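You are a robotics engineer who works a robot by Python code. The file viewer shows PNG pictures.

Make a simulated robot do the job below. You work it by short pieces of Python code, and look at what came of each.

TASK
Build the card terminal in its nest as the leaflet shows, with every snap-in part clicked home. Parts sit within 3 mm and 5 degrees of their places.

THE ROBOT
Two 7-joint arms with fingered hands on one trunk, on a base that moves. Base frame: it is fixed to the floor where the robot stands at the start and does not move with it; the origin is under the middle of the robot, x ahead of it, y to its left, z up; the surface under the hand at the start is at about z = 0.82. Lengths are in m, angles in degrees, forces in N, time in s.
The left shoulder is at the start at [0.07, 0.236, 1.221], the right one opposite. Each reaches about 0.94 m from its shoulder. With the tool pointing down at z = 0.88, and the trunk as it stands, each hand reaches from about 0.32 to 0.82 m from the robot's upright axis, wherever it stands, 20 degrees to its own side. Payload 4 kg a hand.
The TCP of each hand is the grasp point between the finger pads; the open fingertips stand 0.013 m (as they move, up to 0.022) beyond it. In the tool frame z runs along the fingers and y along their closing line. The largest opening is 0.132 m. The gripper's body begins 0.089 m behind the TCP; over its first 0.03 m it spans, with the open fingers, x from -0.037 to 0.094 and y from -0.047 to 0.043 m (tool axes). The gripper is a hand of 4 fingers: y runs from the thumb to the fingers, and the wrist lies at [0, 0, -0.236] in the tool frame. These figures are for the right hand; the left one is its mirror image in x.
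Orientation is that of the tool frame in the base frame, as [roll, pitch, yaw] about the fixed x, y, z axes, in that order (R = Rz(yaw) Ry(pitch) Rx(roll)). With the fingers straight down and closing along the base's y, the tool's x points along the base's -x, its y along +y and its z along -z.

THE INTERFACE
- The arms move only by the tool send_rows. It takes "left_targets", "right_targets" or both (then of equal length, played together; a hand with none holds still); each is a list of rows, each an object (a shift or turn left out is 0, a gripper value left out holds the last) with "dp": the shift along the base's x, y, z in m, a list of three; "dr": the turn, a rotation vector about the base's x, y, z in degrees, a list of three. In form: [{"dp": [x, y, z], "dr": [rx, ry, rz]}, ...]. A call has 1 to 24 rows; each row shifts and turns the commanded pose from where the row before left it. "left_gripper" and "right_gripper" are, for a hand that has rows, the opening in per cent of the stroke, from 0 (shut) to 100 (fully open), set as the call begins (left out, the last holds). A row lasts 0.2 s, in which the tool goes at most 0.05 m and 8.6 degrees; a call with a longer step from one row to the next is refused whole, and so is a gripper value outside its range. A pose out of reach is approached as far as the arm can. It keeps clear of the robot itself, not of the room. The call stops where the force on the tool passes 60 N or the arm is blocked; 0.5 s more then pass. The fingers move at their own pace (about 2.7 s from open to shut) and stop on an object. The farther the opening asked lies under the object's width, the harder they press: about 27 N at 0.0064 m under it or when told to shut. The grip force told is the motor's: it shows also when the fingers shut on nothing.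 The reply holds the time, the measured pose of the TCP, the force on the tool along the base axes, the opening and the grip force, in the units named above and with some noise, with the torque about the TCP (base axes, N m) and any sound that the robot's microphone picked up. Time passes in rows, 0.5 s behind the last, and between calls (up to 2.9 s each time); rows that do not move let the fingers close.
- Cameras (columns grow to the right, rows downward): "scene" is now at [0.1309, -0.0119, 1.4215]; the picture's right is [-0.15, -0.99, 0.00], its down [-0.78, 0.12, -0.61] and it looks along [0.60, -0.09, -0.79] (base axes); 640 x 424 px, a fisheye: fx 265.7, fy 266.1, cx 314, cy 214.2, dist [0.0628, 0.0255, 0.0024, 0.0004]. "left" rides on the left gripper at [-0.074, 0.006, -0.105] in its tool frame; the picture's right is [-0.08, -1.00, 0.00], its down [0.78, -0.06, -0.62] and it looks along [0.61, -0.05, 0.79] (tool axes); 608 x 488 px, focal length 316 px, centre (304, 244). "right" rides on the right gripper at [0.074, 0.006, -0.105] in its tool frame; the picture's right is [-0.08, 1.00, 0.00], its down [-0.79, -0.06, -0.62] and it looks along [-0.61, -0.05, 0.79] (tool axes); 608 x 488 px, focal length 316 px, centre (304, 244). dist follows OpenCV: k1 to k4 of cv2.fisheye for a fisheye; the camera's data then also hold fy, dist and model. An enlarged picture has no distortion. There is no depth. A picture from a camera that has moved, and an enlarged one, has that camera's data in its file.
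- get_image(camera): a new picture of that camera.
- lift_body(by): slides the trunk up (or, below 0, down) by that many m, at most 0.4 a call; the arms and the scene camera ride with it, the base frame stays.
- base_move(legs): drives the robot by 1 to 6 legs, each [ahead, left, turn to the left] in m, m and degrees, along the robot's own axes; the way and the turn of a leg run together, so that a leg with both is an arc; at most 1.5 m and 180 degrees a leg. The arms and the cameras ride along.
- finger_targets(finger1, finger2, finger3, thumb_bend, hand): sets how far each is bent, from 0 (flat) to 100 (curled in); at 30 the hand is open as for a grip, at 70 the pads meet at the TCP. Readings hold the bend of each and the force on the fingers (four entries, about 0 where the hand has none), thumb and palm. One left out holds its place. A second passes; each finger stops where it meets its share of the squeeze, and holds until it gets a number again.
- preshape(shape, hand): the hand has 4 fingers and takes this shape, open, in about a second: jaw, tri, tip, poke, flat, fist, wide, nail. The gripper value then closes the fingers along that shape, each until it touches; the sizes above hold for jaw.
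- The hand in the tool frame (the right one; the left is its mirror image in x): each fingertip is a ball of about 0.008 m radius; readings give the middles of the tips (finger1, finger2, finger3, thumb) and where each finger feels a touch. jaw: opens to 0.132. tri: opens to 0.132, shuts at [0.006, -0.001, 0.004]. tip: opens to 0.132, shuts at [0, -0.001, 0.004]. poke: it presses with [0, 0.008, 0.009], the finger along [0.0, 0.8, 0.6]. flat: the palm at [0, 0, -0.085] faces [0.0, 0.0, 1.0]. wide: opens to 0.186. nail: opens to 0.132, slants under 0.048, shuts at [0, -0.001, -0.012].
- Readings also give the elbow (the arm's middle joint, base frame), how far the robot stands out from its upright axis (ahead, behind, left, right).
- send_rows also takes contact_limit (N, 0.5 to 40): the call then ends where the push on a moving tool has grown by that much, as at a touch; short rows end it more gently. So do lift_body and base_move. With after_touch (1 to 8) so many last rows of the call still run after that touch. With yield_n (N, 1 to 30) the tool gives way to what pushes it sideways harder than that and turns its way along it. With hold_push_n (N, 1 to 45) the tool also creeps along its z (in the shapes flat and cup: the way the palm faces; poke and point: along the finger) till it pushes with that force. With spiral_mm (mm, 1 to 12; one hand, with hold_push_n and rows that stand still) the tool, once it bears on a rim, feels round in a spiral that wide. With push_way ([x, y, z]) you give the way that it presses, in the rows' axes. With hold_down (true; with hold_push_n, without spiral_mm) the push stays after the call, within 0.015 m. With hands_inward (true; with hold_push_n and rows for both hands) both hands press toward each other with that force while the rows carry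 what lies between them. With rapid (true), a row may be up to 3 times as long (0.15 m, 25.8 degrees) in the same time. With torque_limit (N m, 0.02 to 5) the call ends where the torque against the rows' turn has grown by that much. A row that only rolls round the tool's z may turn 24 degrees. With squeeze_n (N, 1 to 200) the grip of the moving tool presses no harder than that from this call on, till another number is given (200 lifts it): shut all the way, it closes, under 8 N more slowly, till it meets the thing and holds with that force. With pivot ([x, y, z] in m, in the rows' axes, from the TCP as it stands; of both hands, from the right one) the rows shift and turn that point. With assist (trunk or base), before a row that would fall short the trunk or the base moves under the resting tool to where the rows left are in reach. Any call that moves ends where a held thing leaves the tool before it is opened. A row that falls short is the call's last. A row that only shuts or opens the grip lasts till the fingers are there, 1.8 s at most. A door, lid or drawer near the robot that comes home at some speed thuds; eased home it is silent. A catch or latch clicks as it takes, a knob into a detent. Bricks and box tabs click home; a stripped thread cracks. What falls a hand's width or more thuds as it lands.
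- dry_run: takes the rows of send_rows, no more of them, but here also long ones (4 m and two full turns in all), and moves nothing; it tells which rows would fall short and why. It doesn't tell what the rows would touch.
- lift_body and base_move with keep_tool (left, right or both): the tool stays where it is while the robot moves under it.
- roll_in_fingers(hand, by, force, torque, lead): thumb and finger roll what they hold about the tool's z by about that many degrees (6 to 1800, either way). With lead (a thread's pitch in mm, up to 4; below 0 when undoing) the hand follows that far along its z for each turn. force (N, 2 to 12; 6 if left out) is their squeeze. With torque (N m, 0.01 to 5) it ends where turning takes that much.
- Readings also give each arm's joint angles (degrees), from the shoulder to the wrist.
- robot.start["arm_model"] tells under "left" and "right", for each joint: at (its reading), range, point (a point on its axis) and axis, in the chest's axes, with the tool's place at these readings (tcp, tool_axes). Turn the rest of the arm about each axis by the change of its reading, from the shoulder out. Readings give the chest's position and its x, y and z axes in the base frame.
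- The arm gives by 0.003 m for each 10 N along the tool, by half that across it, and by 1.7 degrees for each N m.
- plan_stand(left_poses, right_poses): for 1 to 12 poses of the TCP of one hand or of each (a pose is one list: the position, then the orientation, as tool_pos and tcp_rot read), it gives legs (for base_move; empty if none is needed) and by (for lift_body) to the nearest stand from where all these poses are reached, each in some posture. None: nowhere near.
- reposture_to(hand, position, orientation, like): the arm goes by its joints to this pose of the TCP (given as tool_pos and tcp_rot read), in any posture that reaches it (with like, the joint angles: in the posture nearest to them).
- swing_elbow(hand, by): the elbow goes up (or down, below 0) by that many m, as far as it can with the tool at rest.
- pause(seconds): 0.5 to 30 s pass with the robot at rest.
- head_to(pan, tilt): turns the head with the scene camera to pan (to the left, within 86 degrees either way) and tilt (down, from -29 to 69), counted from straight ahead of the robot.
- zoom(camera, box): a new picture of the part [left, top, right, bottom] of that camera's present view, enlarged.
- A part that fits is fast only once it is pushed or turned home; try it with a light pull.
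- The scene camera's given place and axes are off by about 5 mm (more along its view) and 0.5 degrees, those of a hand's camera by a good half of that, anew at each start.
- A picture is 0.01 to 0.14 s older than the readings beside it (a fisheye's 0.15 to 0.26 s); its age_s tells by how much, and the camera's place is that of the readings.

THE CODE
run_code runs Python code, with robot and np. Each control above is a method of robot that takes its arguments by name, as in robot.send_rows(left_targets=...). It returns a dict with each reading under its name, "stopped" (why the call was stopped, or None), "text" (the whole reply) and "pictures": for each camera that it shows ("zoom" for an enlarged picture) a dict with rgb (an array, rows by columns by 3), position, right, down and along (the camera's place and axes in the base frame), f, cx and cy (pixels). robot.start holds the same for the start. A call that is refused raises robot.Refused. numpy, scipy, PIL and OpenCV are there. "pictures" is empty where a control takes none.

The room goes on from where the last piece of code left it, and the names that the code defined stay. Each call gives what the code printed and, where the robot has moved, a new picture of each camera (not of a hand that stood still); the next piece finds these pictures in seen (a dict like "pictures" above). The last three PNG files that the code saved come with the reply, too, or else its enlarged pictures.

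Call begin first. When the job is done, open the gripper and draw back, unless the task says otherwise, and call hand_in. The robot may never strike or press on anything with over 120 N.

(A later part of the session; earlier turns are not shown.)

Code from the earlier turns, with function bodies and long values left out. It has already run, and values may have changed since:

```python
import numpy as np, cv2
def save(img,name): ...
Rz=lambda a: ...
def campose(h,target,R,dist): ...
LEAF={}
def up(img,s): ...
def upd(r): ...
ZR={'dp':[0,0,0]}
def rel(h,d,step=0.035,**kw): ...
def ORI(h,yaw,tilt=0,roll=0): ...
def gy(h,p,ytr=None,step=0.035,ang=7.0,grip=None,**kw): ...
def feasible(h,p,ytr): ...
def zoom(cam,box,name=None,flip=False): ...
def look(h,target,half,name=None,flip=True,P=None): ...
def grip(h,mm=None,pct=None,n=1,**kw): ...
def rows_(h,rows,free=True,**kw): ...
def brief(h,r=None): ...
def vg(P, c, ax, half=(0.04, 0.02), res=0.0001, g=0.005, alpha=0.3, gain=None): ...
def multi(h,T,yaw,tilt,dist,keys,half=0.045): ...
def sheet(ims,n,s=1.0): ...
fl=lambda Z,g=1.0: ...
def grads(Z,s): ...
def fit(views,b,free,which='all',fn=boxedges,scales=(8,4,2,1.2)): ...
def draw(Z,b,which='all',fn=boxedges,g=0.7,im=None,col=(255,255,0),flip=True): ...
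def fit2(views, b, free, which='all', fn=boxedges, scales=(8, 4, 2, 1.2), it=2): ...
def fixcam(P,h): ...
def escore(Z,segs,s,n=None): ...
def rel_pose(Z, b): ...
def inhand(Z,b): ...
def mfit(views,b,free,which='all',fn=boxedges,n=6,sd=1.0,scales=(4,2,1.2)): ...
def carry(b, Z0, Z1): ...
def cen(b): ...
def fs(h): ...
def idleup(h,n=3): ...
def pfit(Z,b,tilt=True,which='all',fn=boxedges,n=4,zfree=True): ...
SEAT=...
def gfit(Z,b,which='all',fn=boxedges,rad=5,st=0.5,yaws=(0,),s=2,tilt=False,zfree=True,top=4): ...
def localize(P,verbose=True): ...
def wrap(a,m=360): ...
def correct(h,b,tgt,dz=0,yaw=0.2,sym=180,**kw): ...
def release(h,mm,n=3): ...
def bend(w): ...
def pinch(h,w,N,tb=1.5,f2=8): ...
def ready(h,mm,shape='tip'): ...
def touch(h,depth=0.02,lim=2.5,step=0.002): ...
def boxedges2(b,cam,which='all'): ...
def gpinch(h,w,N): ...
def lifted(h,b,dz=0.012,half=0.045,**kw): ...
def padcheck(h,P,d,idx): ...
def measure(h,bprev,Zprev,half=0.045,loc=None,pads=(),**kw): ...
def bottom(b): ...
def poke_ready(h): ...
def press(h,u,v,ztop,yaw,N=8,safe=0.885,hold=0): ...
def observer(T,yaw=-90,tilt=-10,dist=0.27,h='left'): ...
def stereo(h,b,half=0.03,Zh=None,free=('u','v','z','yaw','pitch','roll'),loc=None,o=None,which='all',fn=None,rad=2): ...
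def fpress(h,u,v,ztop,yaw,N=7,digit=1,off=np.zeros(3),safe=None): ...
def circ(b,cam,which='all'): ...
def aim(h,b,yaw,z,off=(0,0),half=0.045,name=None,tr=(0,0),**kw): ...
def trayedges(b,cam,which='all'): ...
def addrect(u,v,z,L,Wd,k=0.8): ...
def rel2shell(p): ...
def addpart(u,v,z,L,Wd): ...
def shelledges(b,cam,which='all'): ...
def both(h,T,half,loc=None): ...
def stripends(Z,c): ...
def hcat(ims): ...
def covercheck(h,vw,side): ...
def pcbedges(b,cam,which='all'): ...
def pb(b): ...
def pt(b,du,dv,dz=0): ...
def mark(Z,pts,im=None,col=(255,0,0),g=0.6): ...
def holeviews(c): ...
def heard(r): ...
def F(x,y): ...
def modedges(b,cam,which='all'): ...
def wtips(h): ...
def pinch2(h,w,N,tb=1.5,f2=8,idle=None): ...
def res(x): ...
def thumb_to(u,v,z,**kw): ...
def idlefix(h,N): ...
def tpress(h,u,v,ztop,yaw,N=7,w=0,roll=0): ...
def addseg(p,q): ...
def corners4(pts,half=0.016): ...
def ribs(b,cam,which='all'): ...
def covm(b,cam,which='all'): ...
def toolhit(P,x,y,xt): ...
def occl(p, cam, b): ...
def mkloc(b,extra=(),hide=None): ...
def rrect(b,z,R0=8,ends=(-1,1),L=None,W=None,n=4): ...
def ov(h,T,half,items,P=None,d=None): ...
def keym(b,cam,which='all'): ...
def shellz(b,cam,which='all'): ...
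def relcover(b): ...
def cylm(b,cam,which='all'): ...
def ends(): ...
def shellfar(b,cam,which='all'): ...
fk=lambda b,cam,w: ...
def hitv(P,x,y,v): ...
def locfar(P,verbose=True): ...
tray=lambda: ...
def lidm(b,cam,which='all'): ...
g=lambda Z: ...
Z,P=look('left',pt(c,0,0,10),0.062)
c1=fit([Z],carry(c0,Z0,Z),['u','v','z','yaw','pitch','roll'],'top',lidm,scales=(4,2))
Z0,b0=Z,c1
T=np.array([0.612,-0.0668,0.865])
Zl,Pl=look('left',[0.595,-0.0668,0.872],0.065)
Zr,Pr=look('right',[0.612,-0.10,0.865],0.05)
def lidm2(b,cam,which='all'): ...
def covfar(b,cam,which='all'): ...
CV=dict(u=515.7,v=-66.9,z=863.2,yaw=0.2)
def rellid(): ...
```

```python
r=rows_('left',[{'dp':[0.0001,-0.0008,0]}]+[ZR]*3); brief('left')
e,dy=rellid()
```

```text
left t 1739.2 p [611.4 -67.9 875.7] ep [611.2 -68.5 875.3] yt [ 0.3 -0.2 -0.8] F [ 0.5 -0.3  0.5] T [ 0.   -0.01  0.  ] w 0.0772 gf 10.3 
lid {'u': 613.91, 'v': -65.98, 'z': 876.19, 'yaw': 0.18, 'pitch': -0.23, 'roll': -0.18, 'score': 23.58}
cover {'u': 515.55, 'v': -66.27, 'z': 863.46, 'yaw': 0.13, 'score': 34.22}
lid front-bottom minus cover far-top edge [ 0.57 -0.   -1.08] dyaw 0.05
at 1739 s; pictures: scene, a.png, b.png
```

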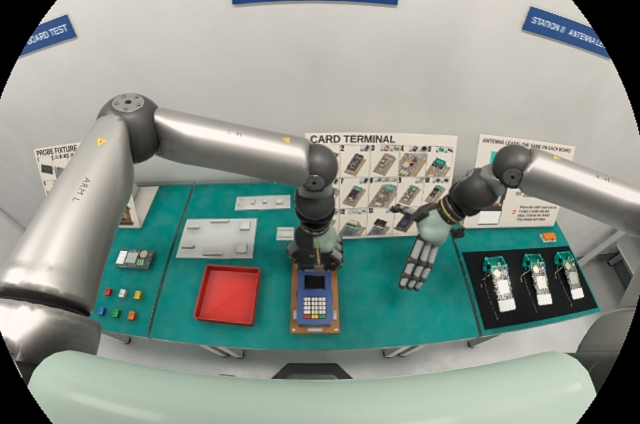

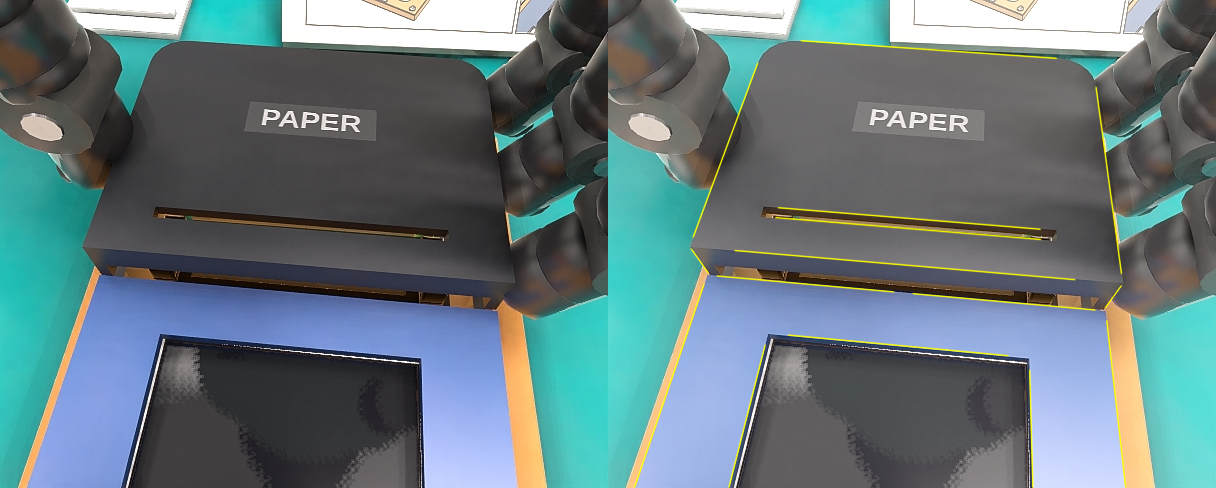

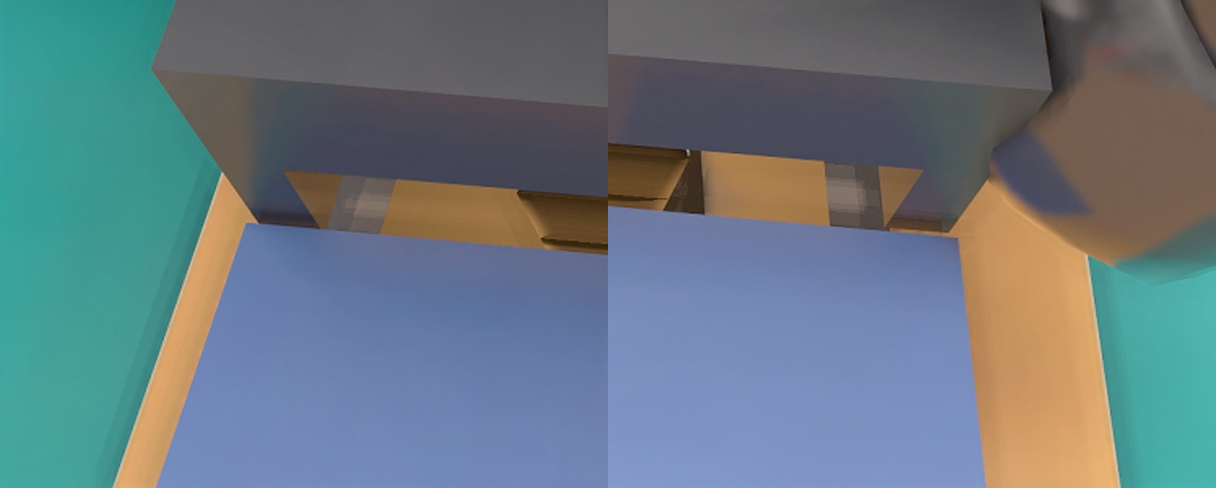

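```python
r=touch('left',0.010,3,0.001); print(heard(r)); fs('left')
e,dy=rellid()
Zr,Pr=look('right',[0.612,-0.10,0.86],0.045,'c.png')
```

```text
>> stopped in row 9 (left hand): TOUCH
left t 1741.6 p [611.6 -68.8 869.2] ep [611.2 -68.5 869.2] yt [ 0.3 -0.2 -0.7] F [ 0.2 -0.6  1. ] T [0.01 0.   0.  ] w 0.0771 gf 10.0 STOP
['left_touch: [[-0.0229, 0.0402, 0.0059], [0.0, 0.0409, 0.0045], [0.0231, 0.0398, 0.0039], [0.0006, -0.0435, 0.0028]]']
   fingers [[-23.1, 46.0, 5.4], [0.1, 46.7, 5.0], [22.8, 45.9, 5.0], [-0.4, -51.0, 3.5]] [47.0, 47.0, 47.0, 46.0] [3.0, 2.7, 3.5, 0.0, 9.5, 0.0] 0.0771
lid {'u': 613.6, 'v': -66.18, 'z': 869.78, 'yaw': 0.08, 'pitch': -0.24, 'roll': -0.16, 'score': 25.84}
cover {'u': 515.66, 'v': -66.18, 'z': 863.69, 'yaw': -0.01, 'score': 31.69}
lid front-bottom minus cover far-top edge [ 0.15 -0.07 -7.72] dyaw 0.09
at 1742 s; pictures: scene, left, a.png, b.png, c.png
```

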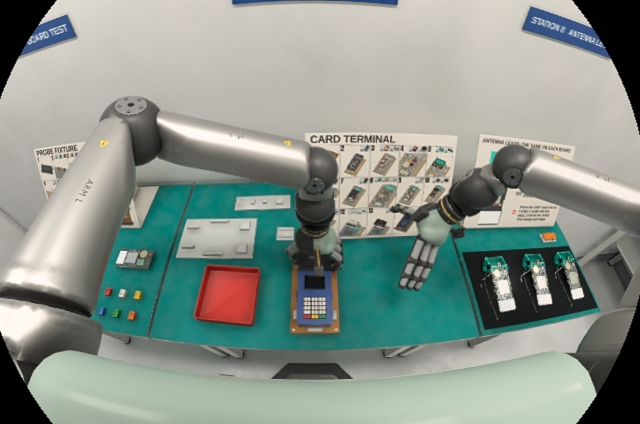

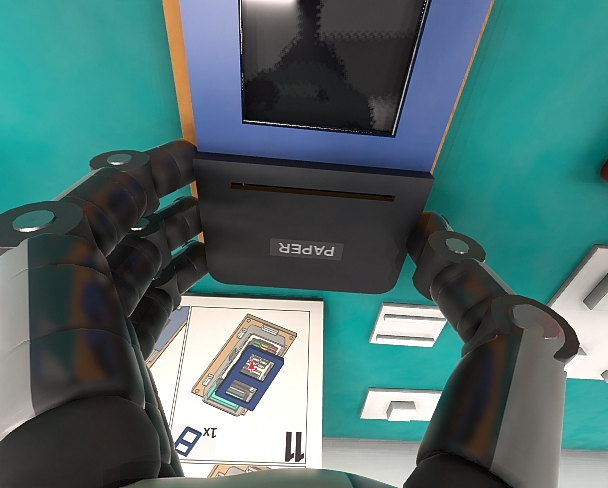

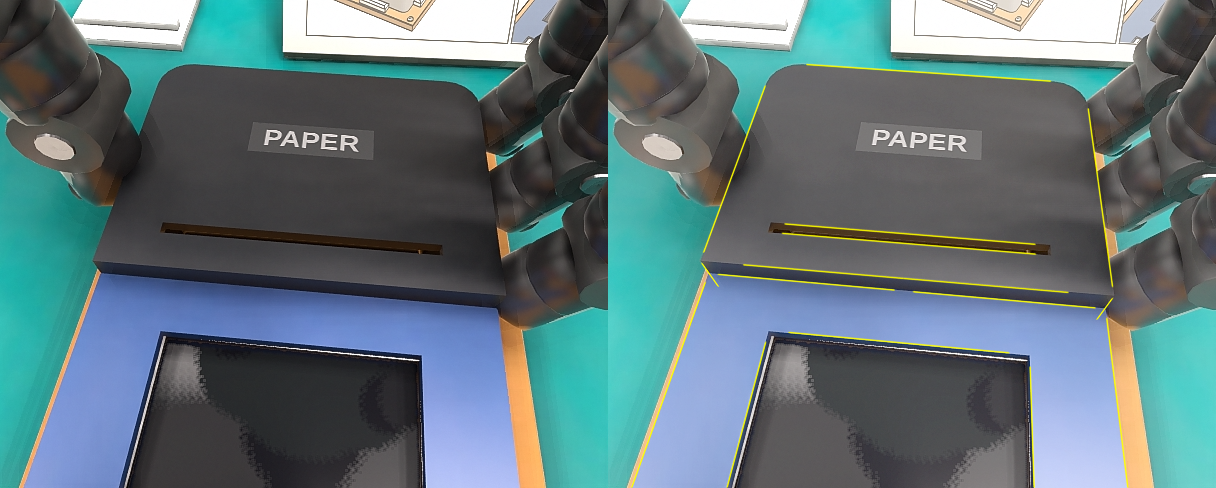

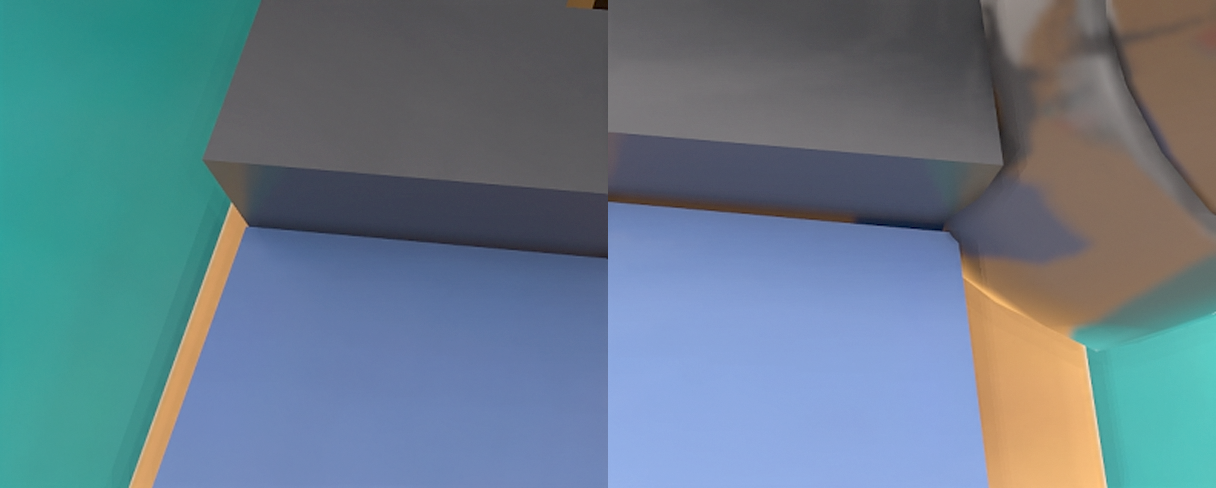

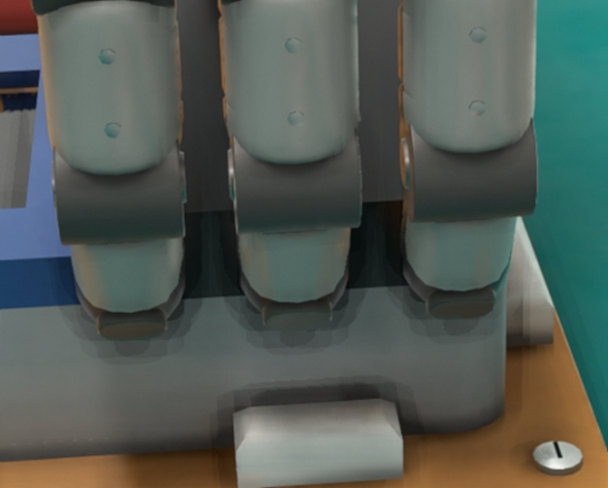

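```python
r=rows_('left',[ZR]*6,hold_push_n=7); brief('left'); print(heard(r)); fs('left')
Zr,Pr=look('right',[0.612,-0.10,0.86],0.045,'c.png')
```

```text
left t 1742.9 p [611.1 -68.9 868.3] ep [611.2 -68.5 868.3] yt [ 0.3 -0.3 -0.8] F [-0.9  0.6  6.3] T [0.06 0.   0.01] w 0.0767 gf 10.0 
['left_touch: [[-0.0234, 0.0396, 0.0051], [-0.0006, 0.0408, 0.0046], [0.0231, 0.0397, 0.0055], [0.0, -0.0442, 0.0024]]']
   fingers [[-23.1, 46.0, 5.4], [0.1, 46.7, 5.0], [22.8, 45.9, 5.0], [-0.4, -51.0, 3.5]] [47.0, 47.0, 47.0, 46.0] [3.2, 2.7, 3.7, 0.1, 10.1, 0.1] 0.0767
at 1743 s; pictures: scene, c.png
```

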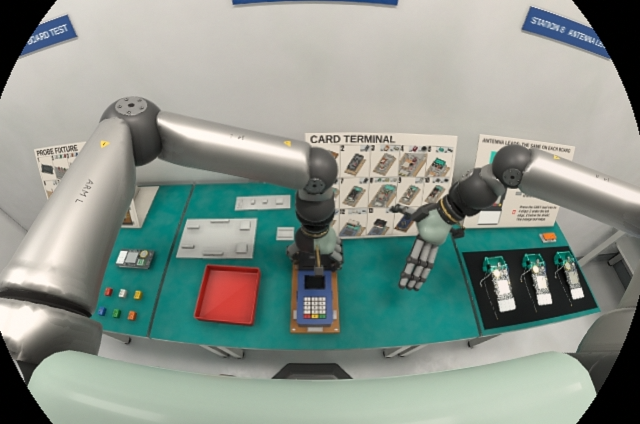

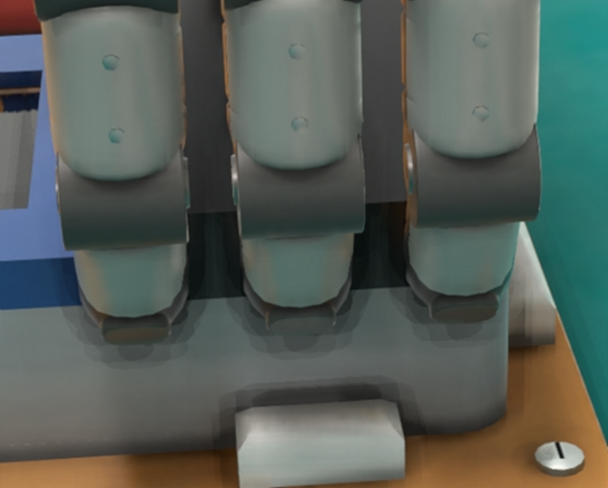

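```python
r=rows_('left',[ZR]*6,hold_push_n=11); brief('left'); print(heard(r)); fs('left')
Zr,Pr=look('right',[0.612,-0.10,0.86],0.045,'c.png')
```

```text
left t 1744.3 p [611.5 -69.  866.8] ep [611.2 -68.5 866.8] yt [ 0.2 -0.4 -0.7] F [-2.1  0.4 10.8] T [ 0.04 -0.02  0.  ] w 0.0766 gf 9.8 
['left_touch: [[-0.0236, 0.0389, 0.0057], [0.0006, 0.0394, 0.0052], [0.0232, 0.0392, 0.0053], [0.0003, -0.0451, 0.0029]]']
   fingers [[-23.1, 46.0, 5.4], [0.1, 46.7, 5.0], [23.2, 45.1, 5.6], [-0.4, -51.0, 3.5]] [47.0, 47.0, 47.0, 46.0] [3.2, 2.7, 3.8, 0.0, 10.6, 0.0] 0.0766
at 1744 s; pictures: scene, c.png
```

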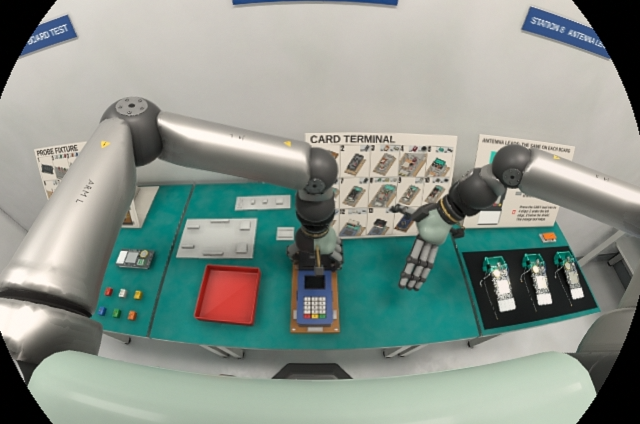

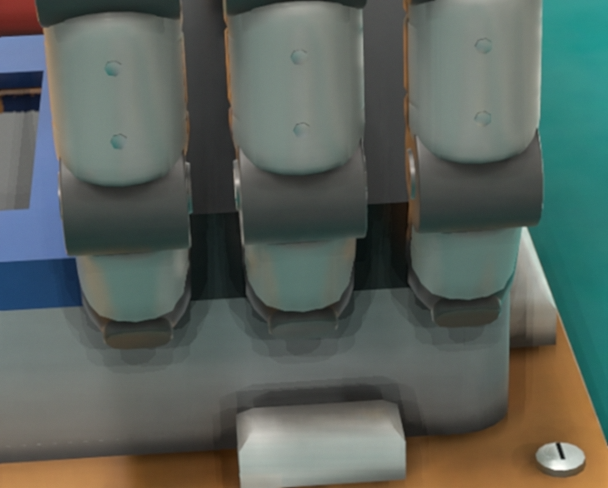

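```python
r=grip('left',96,n=5); print(heard(r)); fs('left'); brief('left')
r=rel('left',[0,0,0.04],step=0.006); print(heard(r)); brief('left')
Zr,Pr=look('right',[0.612,-0.10,0.86],0.045,'a.png')
Za,_=look('right',[0.586,-0.108,0.858],0.014,P=Pr); Zb,_=look('right',[0.638,-0.104,0.858],0.014,P=Pr)
save((255*(np.hstack([Z['rgb'][::-1,::-1] for Z in (Za,Zb)])/255)**0.7).astype(np.uint8),'b.png')
Zl,Pl=look('left',[0.60,-0.0668,0.868],0.06,'c.png')
```

```text
>> heard: snap
['heard: snap']
   fingers [[-22.5, 56.0, 4.7], [-0.2, 56.3, 5.5], [22.6, 55.3, 5.5], [0.2, -57.9, 4.1]] [41.0, 41.0, 41.0, 42.0] [0.0, 0.0, 0.1, 0.1, 0.1, 0.0] 0.0942
left t 1747.6 p [611.5 -68.9 867.7] ep [611.2 -68.5 866.8] yt [ 0.1 -0.2 -0.6] F [-0.4  0.1 -0.1] T [-0.   -0.03  0.02] w 0.0942 gf 0.1 
[]
left t 1749.5 p [610.7 -69.3 903.3] ep [611.  -68.8 905.7] yt [ 0.1 -0.3 -0.7] F [0.8 0.4 0.7] T [ 0.   -0.02 -0.02] w 0.0942 gf 0.1
at 1750 s; pictures: scene, left, a.png, b.png, c.png
```

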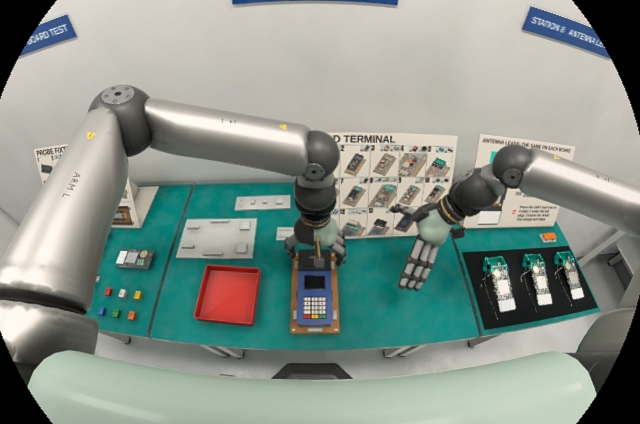

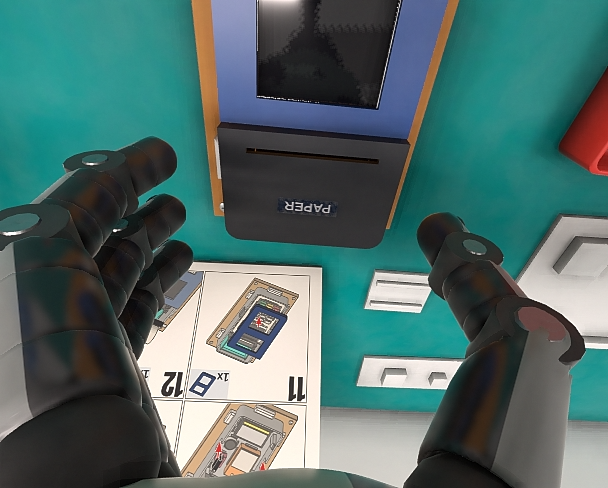

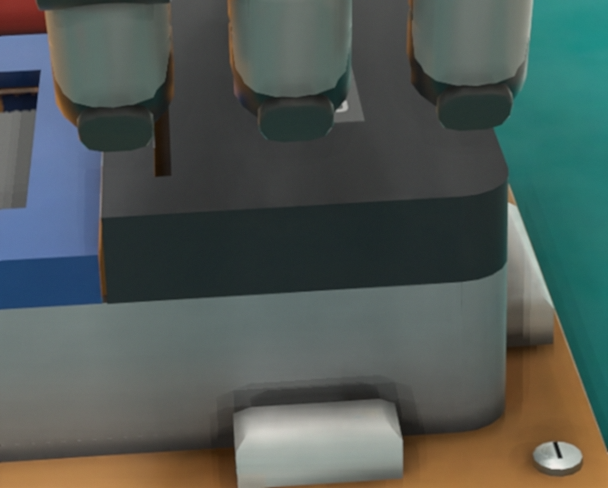

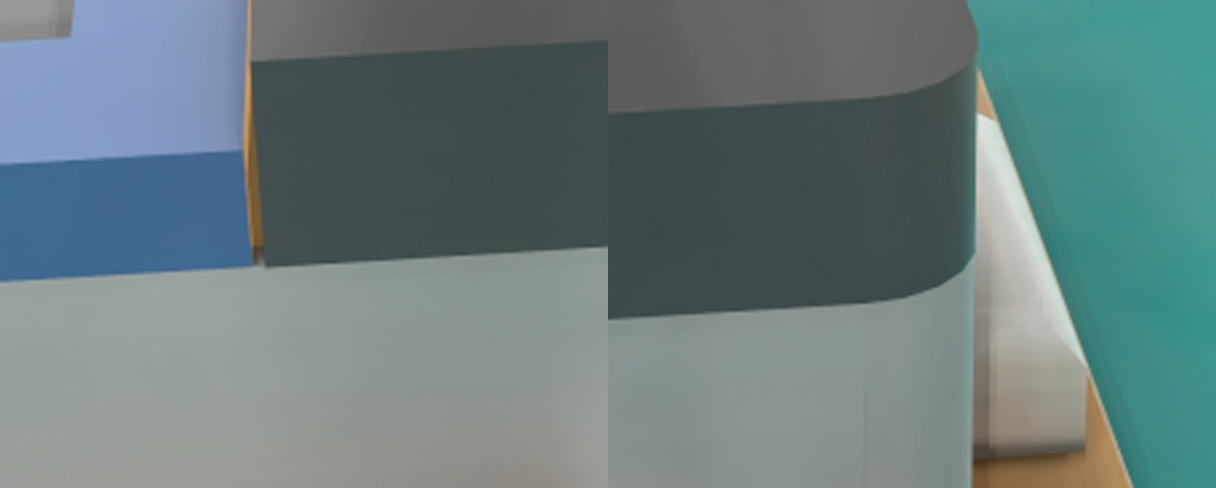

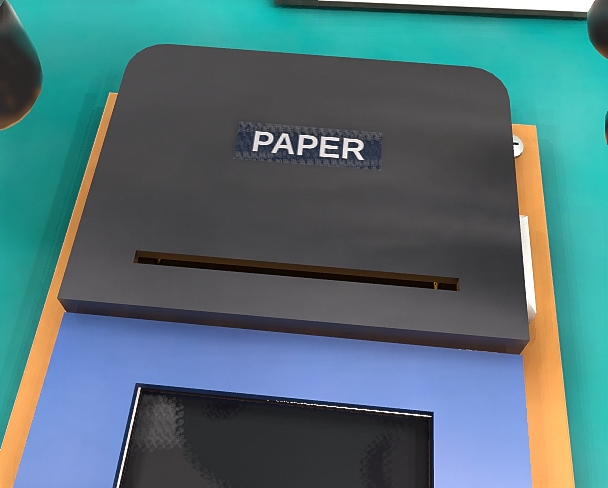

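```python
gy('right',[0.56,-0.27,0.99],[90,-5])
gy('left',[0.61,-0.0668,0.915],[-45,0,0],step=0.02)
gy('left',[0.61,-0.0668,0.915],[-90,0,0],step=0.02)
ready('left',30,'tip')
ok=tpress('left',616,-66.6,870,-90,N=15,w=7,roll=-1); print('lid',ok)
gy('left',[0.56,-0.0668,0.905],[-135,0,0],step=0.02)
gy('left',[0.5245,-0.0668,0.90],[-180,0,0],step=0.02)
ok=tpress('left',524.6,-66.8,863.5,-180,N=14,w=7,roll=-1); print('cover',ok)
ok=tpress('left',487.5,-66.7,866,-180,N=16,w=7,roll=-1); print('keypad',ok)
ready('left',110,'tip')
gy('left',[0.52,-0.03,0.95],[-150,0,0],step=0.02)
Zr,Pr=look('right',[0.545,-0.0668,0.855],0.12,'a.png')
```

```text
fingers [[-23.5, 101.3, -11.7], [0.3, 23.1, 5.5], [22.9, 102.1, -12.5], [-0.7, -25.2, 3.3]] [2.0, 61.0, 0.0, 60.0] [0.0, 0.0, 0.0, 0.1, 0.0, 0.1] 0.0307
   fingers [[-22.4, 98.3, -8.6], [0.1, 11.3, 4.7], [22.5, 102.3, -11.7], [0.1, -13.1, 4.1]] [4.0, 68.0, 1.0, 68.0] [0.0, 0.1, 0.0, 0.0, 0.0, 0.0] 0.0065
   >> stopped in row 6 (left hand): TOUCH
left t 1769.1 p [617.1 -66.2 884.8] ep [616.2 -66.6 884.8] yt [-90.2  -0.1  -0.9] F [-0.2 -0.2 -0.3] T [-0.    0.02  0.  ] w 0.0074 gf 0.0 STOP
[]
left t 1770.6 p [621.  -67.4 883.4] ep [616.2 -66.6 883.4] yt [-90.1  -0.2  -0.2] F [ 4.8  1.4 12.5] T [-0.   -0.22  0.01] w 0.0061 gf 0.1 
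['left_touch: [-, -, -, [-0.0007, -0.0105, 0.0122]]']
lid False
   >> stopped in row 4 (left hand): TOUCH
left t 1779.7 p [524.5 -66.8 880. ] ep [524.7 -66.9 880. ] yt [-179.9   -0.1   -0.9] F [0.5 0.2 0.5] T [-0.02  0.01  0.02] w 0.0065 gf 0.0 STOP
[]
left t 1780.9 p [524.5 -68.6 878. ] ep [524.7 -66.9 878. ] yt [-180.     0.    -0.8] F [-0.6 -1.7 13.2] T [-0.15  0.01 -0.03] w 0.0081 gf 0.0 
['left_touch: [-, [-0.0002, 0.0101, 0.0132], -, [0.0006, -0.0141, 0.0134]]']
cover False
   >> stopped in row 6 (left hand): TOUCH
left t 1786.4 p [487.2 -67.2 880. ] ep [487.3 -66.6 880. ] yt [-179.9   -0.2   -0.8] F [0.3 0.1 1. ] T [-0.   -0.04  0.01] w 0.0077 gf 0.0 STOP
['left_touch: [-, -, -, [-0.0022, -0.0148, 0.0148]]']
left t 1787.6 p [486.5 -68.1 878.2] ep [487.3 -66.6 878.2] yt [-180.     0.    -0.3] F [ 0.6 -0.8 16.8] T [-0.19 -0.03 -0.02] w 0.0075 gf 0.0 
['left_touch: [-, [-0.0016, 0.0093, 0.014], -, [-0.0009, -0.013, 0.0145]]']
keypad False
   fingers [[-22.9, 101.9, -12.5], [0.3, 63.1, 5.3], [23.0, 102.3, -12.2], [0.0, -64.9, 4.6]] [1.0, 37.0, 1.0, 37.0] [0.1, 0.0, 0.0, 0.1, 0.0, 0.0] 0.1099
at 1794 s; pictures: scene, right, left, a.png
```

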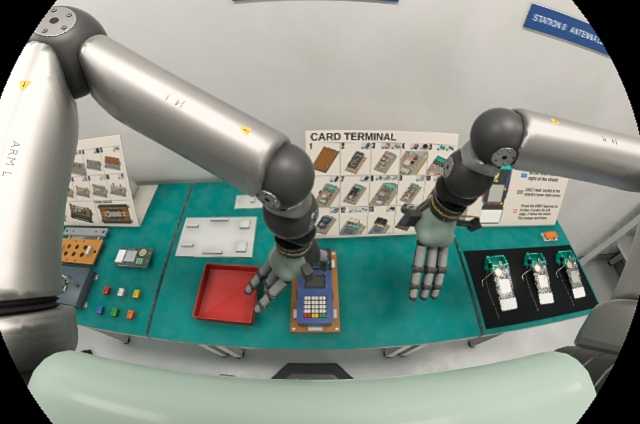

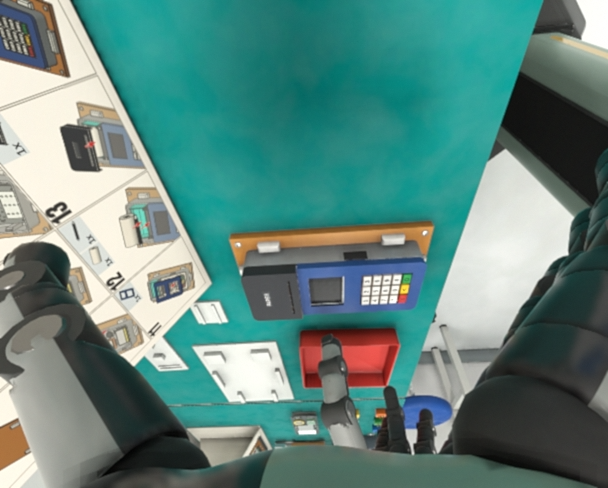

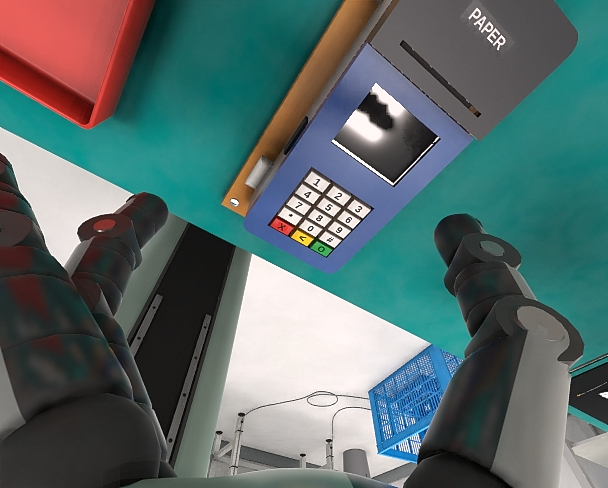

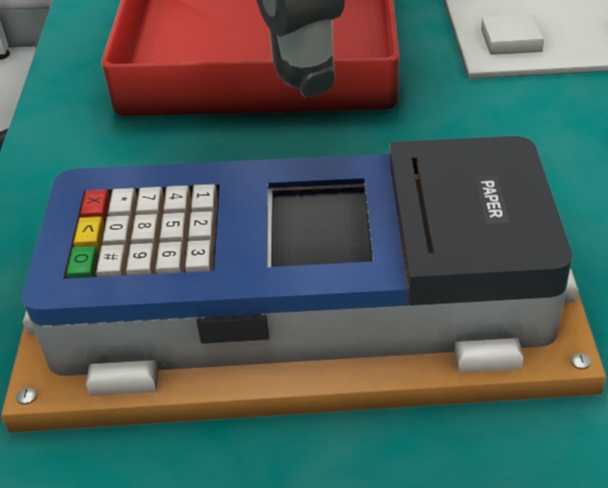

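```python
gy('left',[0.55,0.05,0.96],[-90,0,0],step=0.02)
T=np.array([0.545,-0.0668,0.85])
observer(T,-90,-15,0.30,'left')
Zl,Pl=look('left',T,0.125,'a.png')
Za,_=look('left',[0.605,-0.025,0.856],0.045,P=Pl); Zb,_=look('left',[0.49,-0.025,0.853],0.05,P=Pl)
save(np.hstack([Z['rgb'][::-1,::-1] for Z in (Za,Zb)]),'b.png')
save(up(LEAF[15],1.6),'c.png')
```

```text
observer [0.536 0.073 0.949] True
at 1797 s; pictures: scene, left, a.png, b.png, c.png
```

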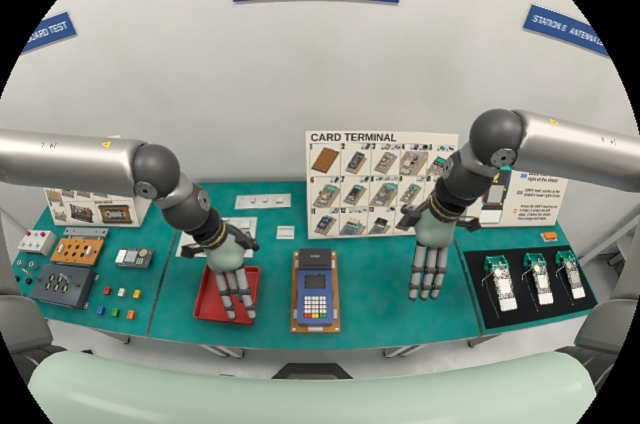

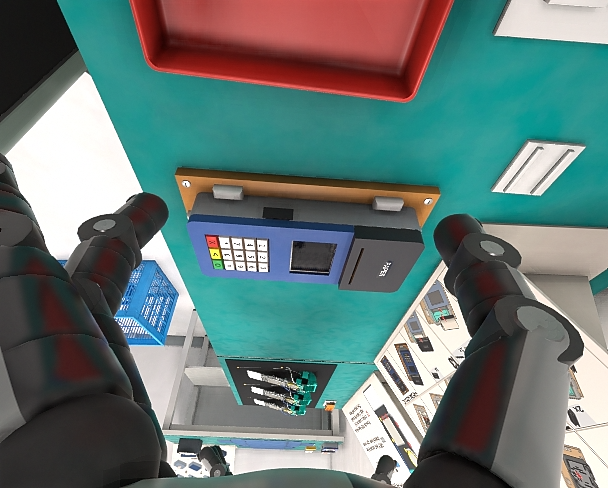

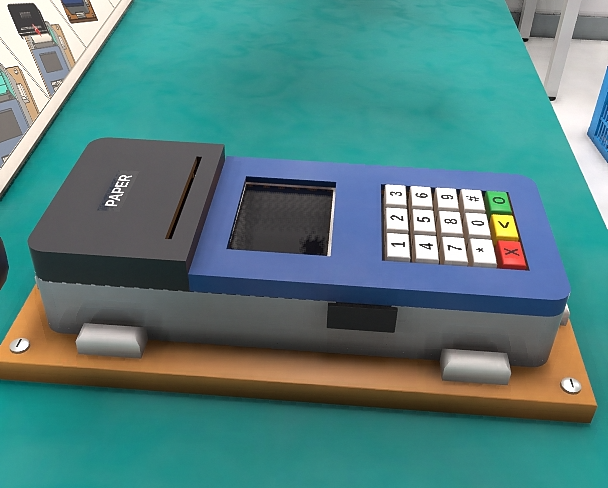

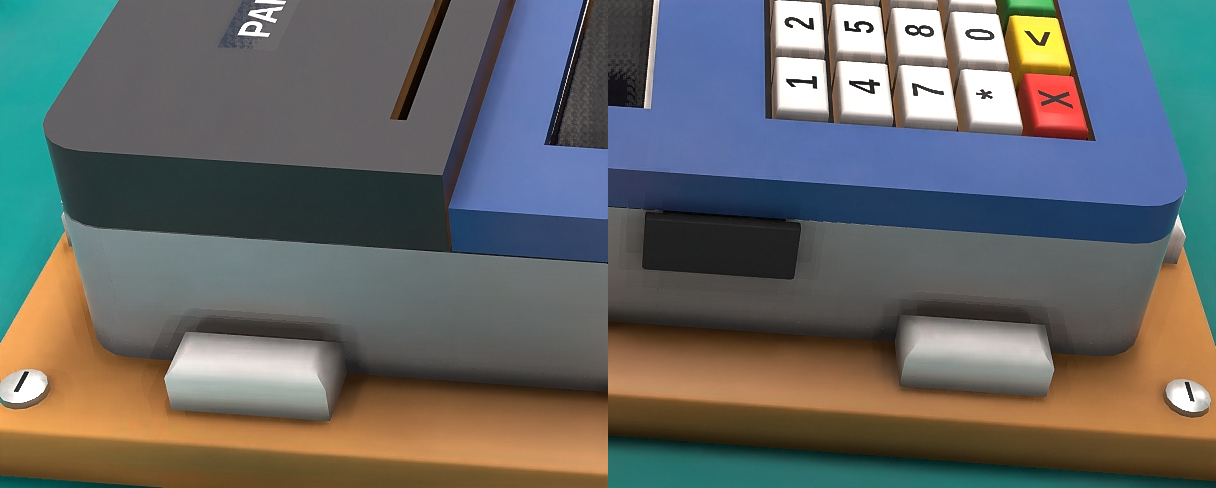

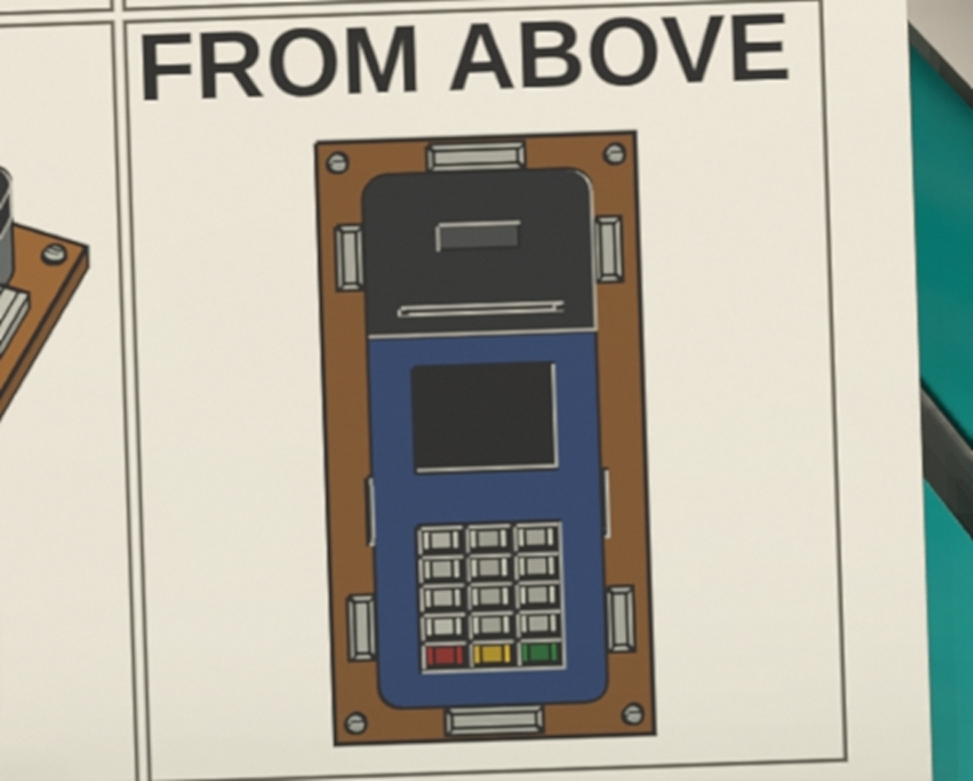

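```python
gy('left',[0.55,0.17,1.03],[-90,0,0],step=0.025)
upd(robot.preshape(shape='jaw',hand='left')); grip('left',132,n=3)
gy('right',[0.57,-0.30,1.03],[90,-5],step=0.025)
upd(robot.preshape(shape='jaw',hand='right')); grip('right',132,n=3)
r=robot.pause(seconds=3); upd(r); print(heard(r)); brief('left'); brief('right')
zoom('scene',[150,170,470,360],'a.png',False)
Zl,Pl=look('left',[0.545,-0.0668,0.85],0.14,'b.png')
```

```text
[]
left t 1807.8 p [ 550.5  168.6 1026.5] ep [ 550.2  169.6 1028.9] yt [-90.1   0.   -0.1] F [ 0.1 -0.6  1. ] T [ 0.03 -0.   -0.03] w 0.132 gf 0.0 
right t 1807.8 p [ 569.8 -300.7 1029.4] ep [ 570.  -300.1 1029.9] yt [89.9 -5.1 -0.2] F [-0.  -0.4 -0.3] T [-0.02  0.01 -0.03] w 0.1319 gf 0.0
at 1808 s; pictures: scene, right, left, a.png, b.png
```

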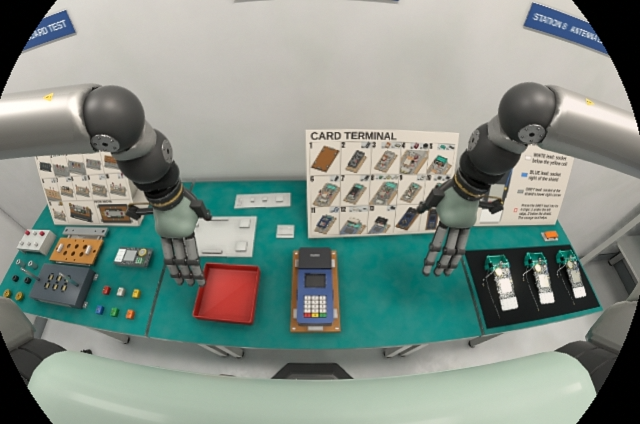

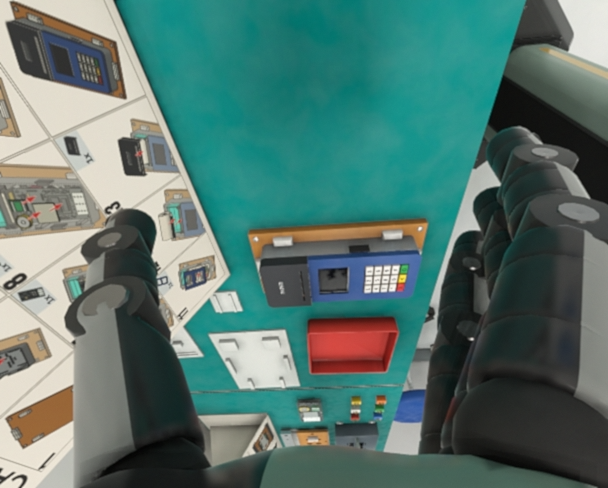

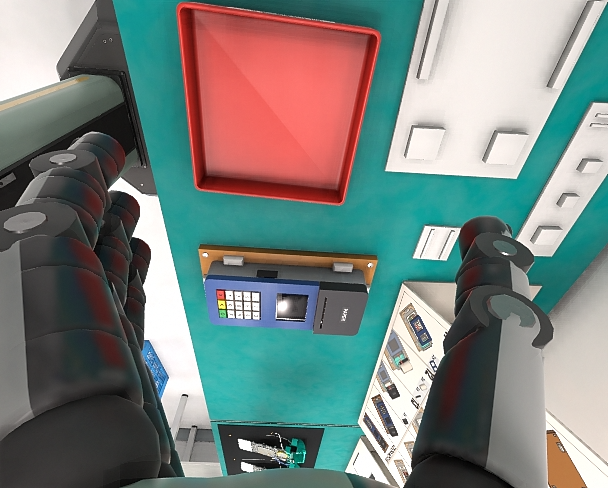

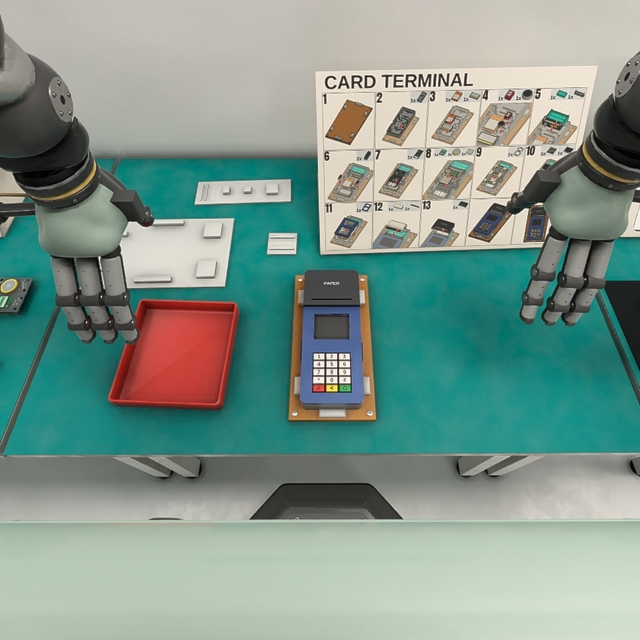

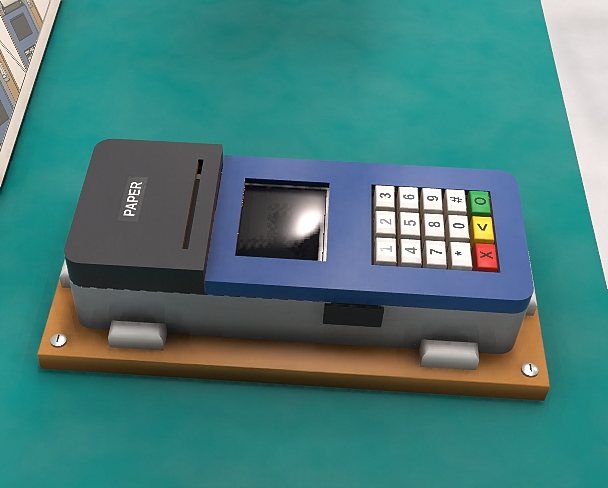

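Request:
hand_in()

```text
Handed in.
```

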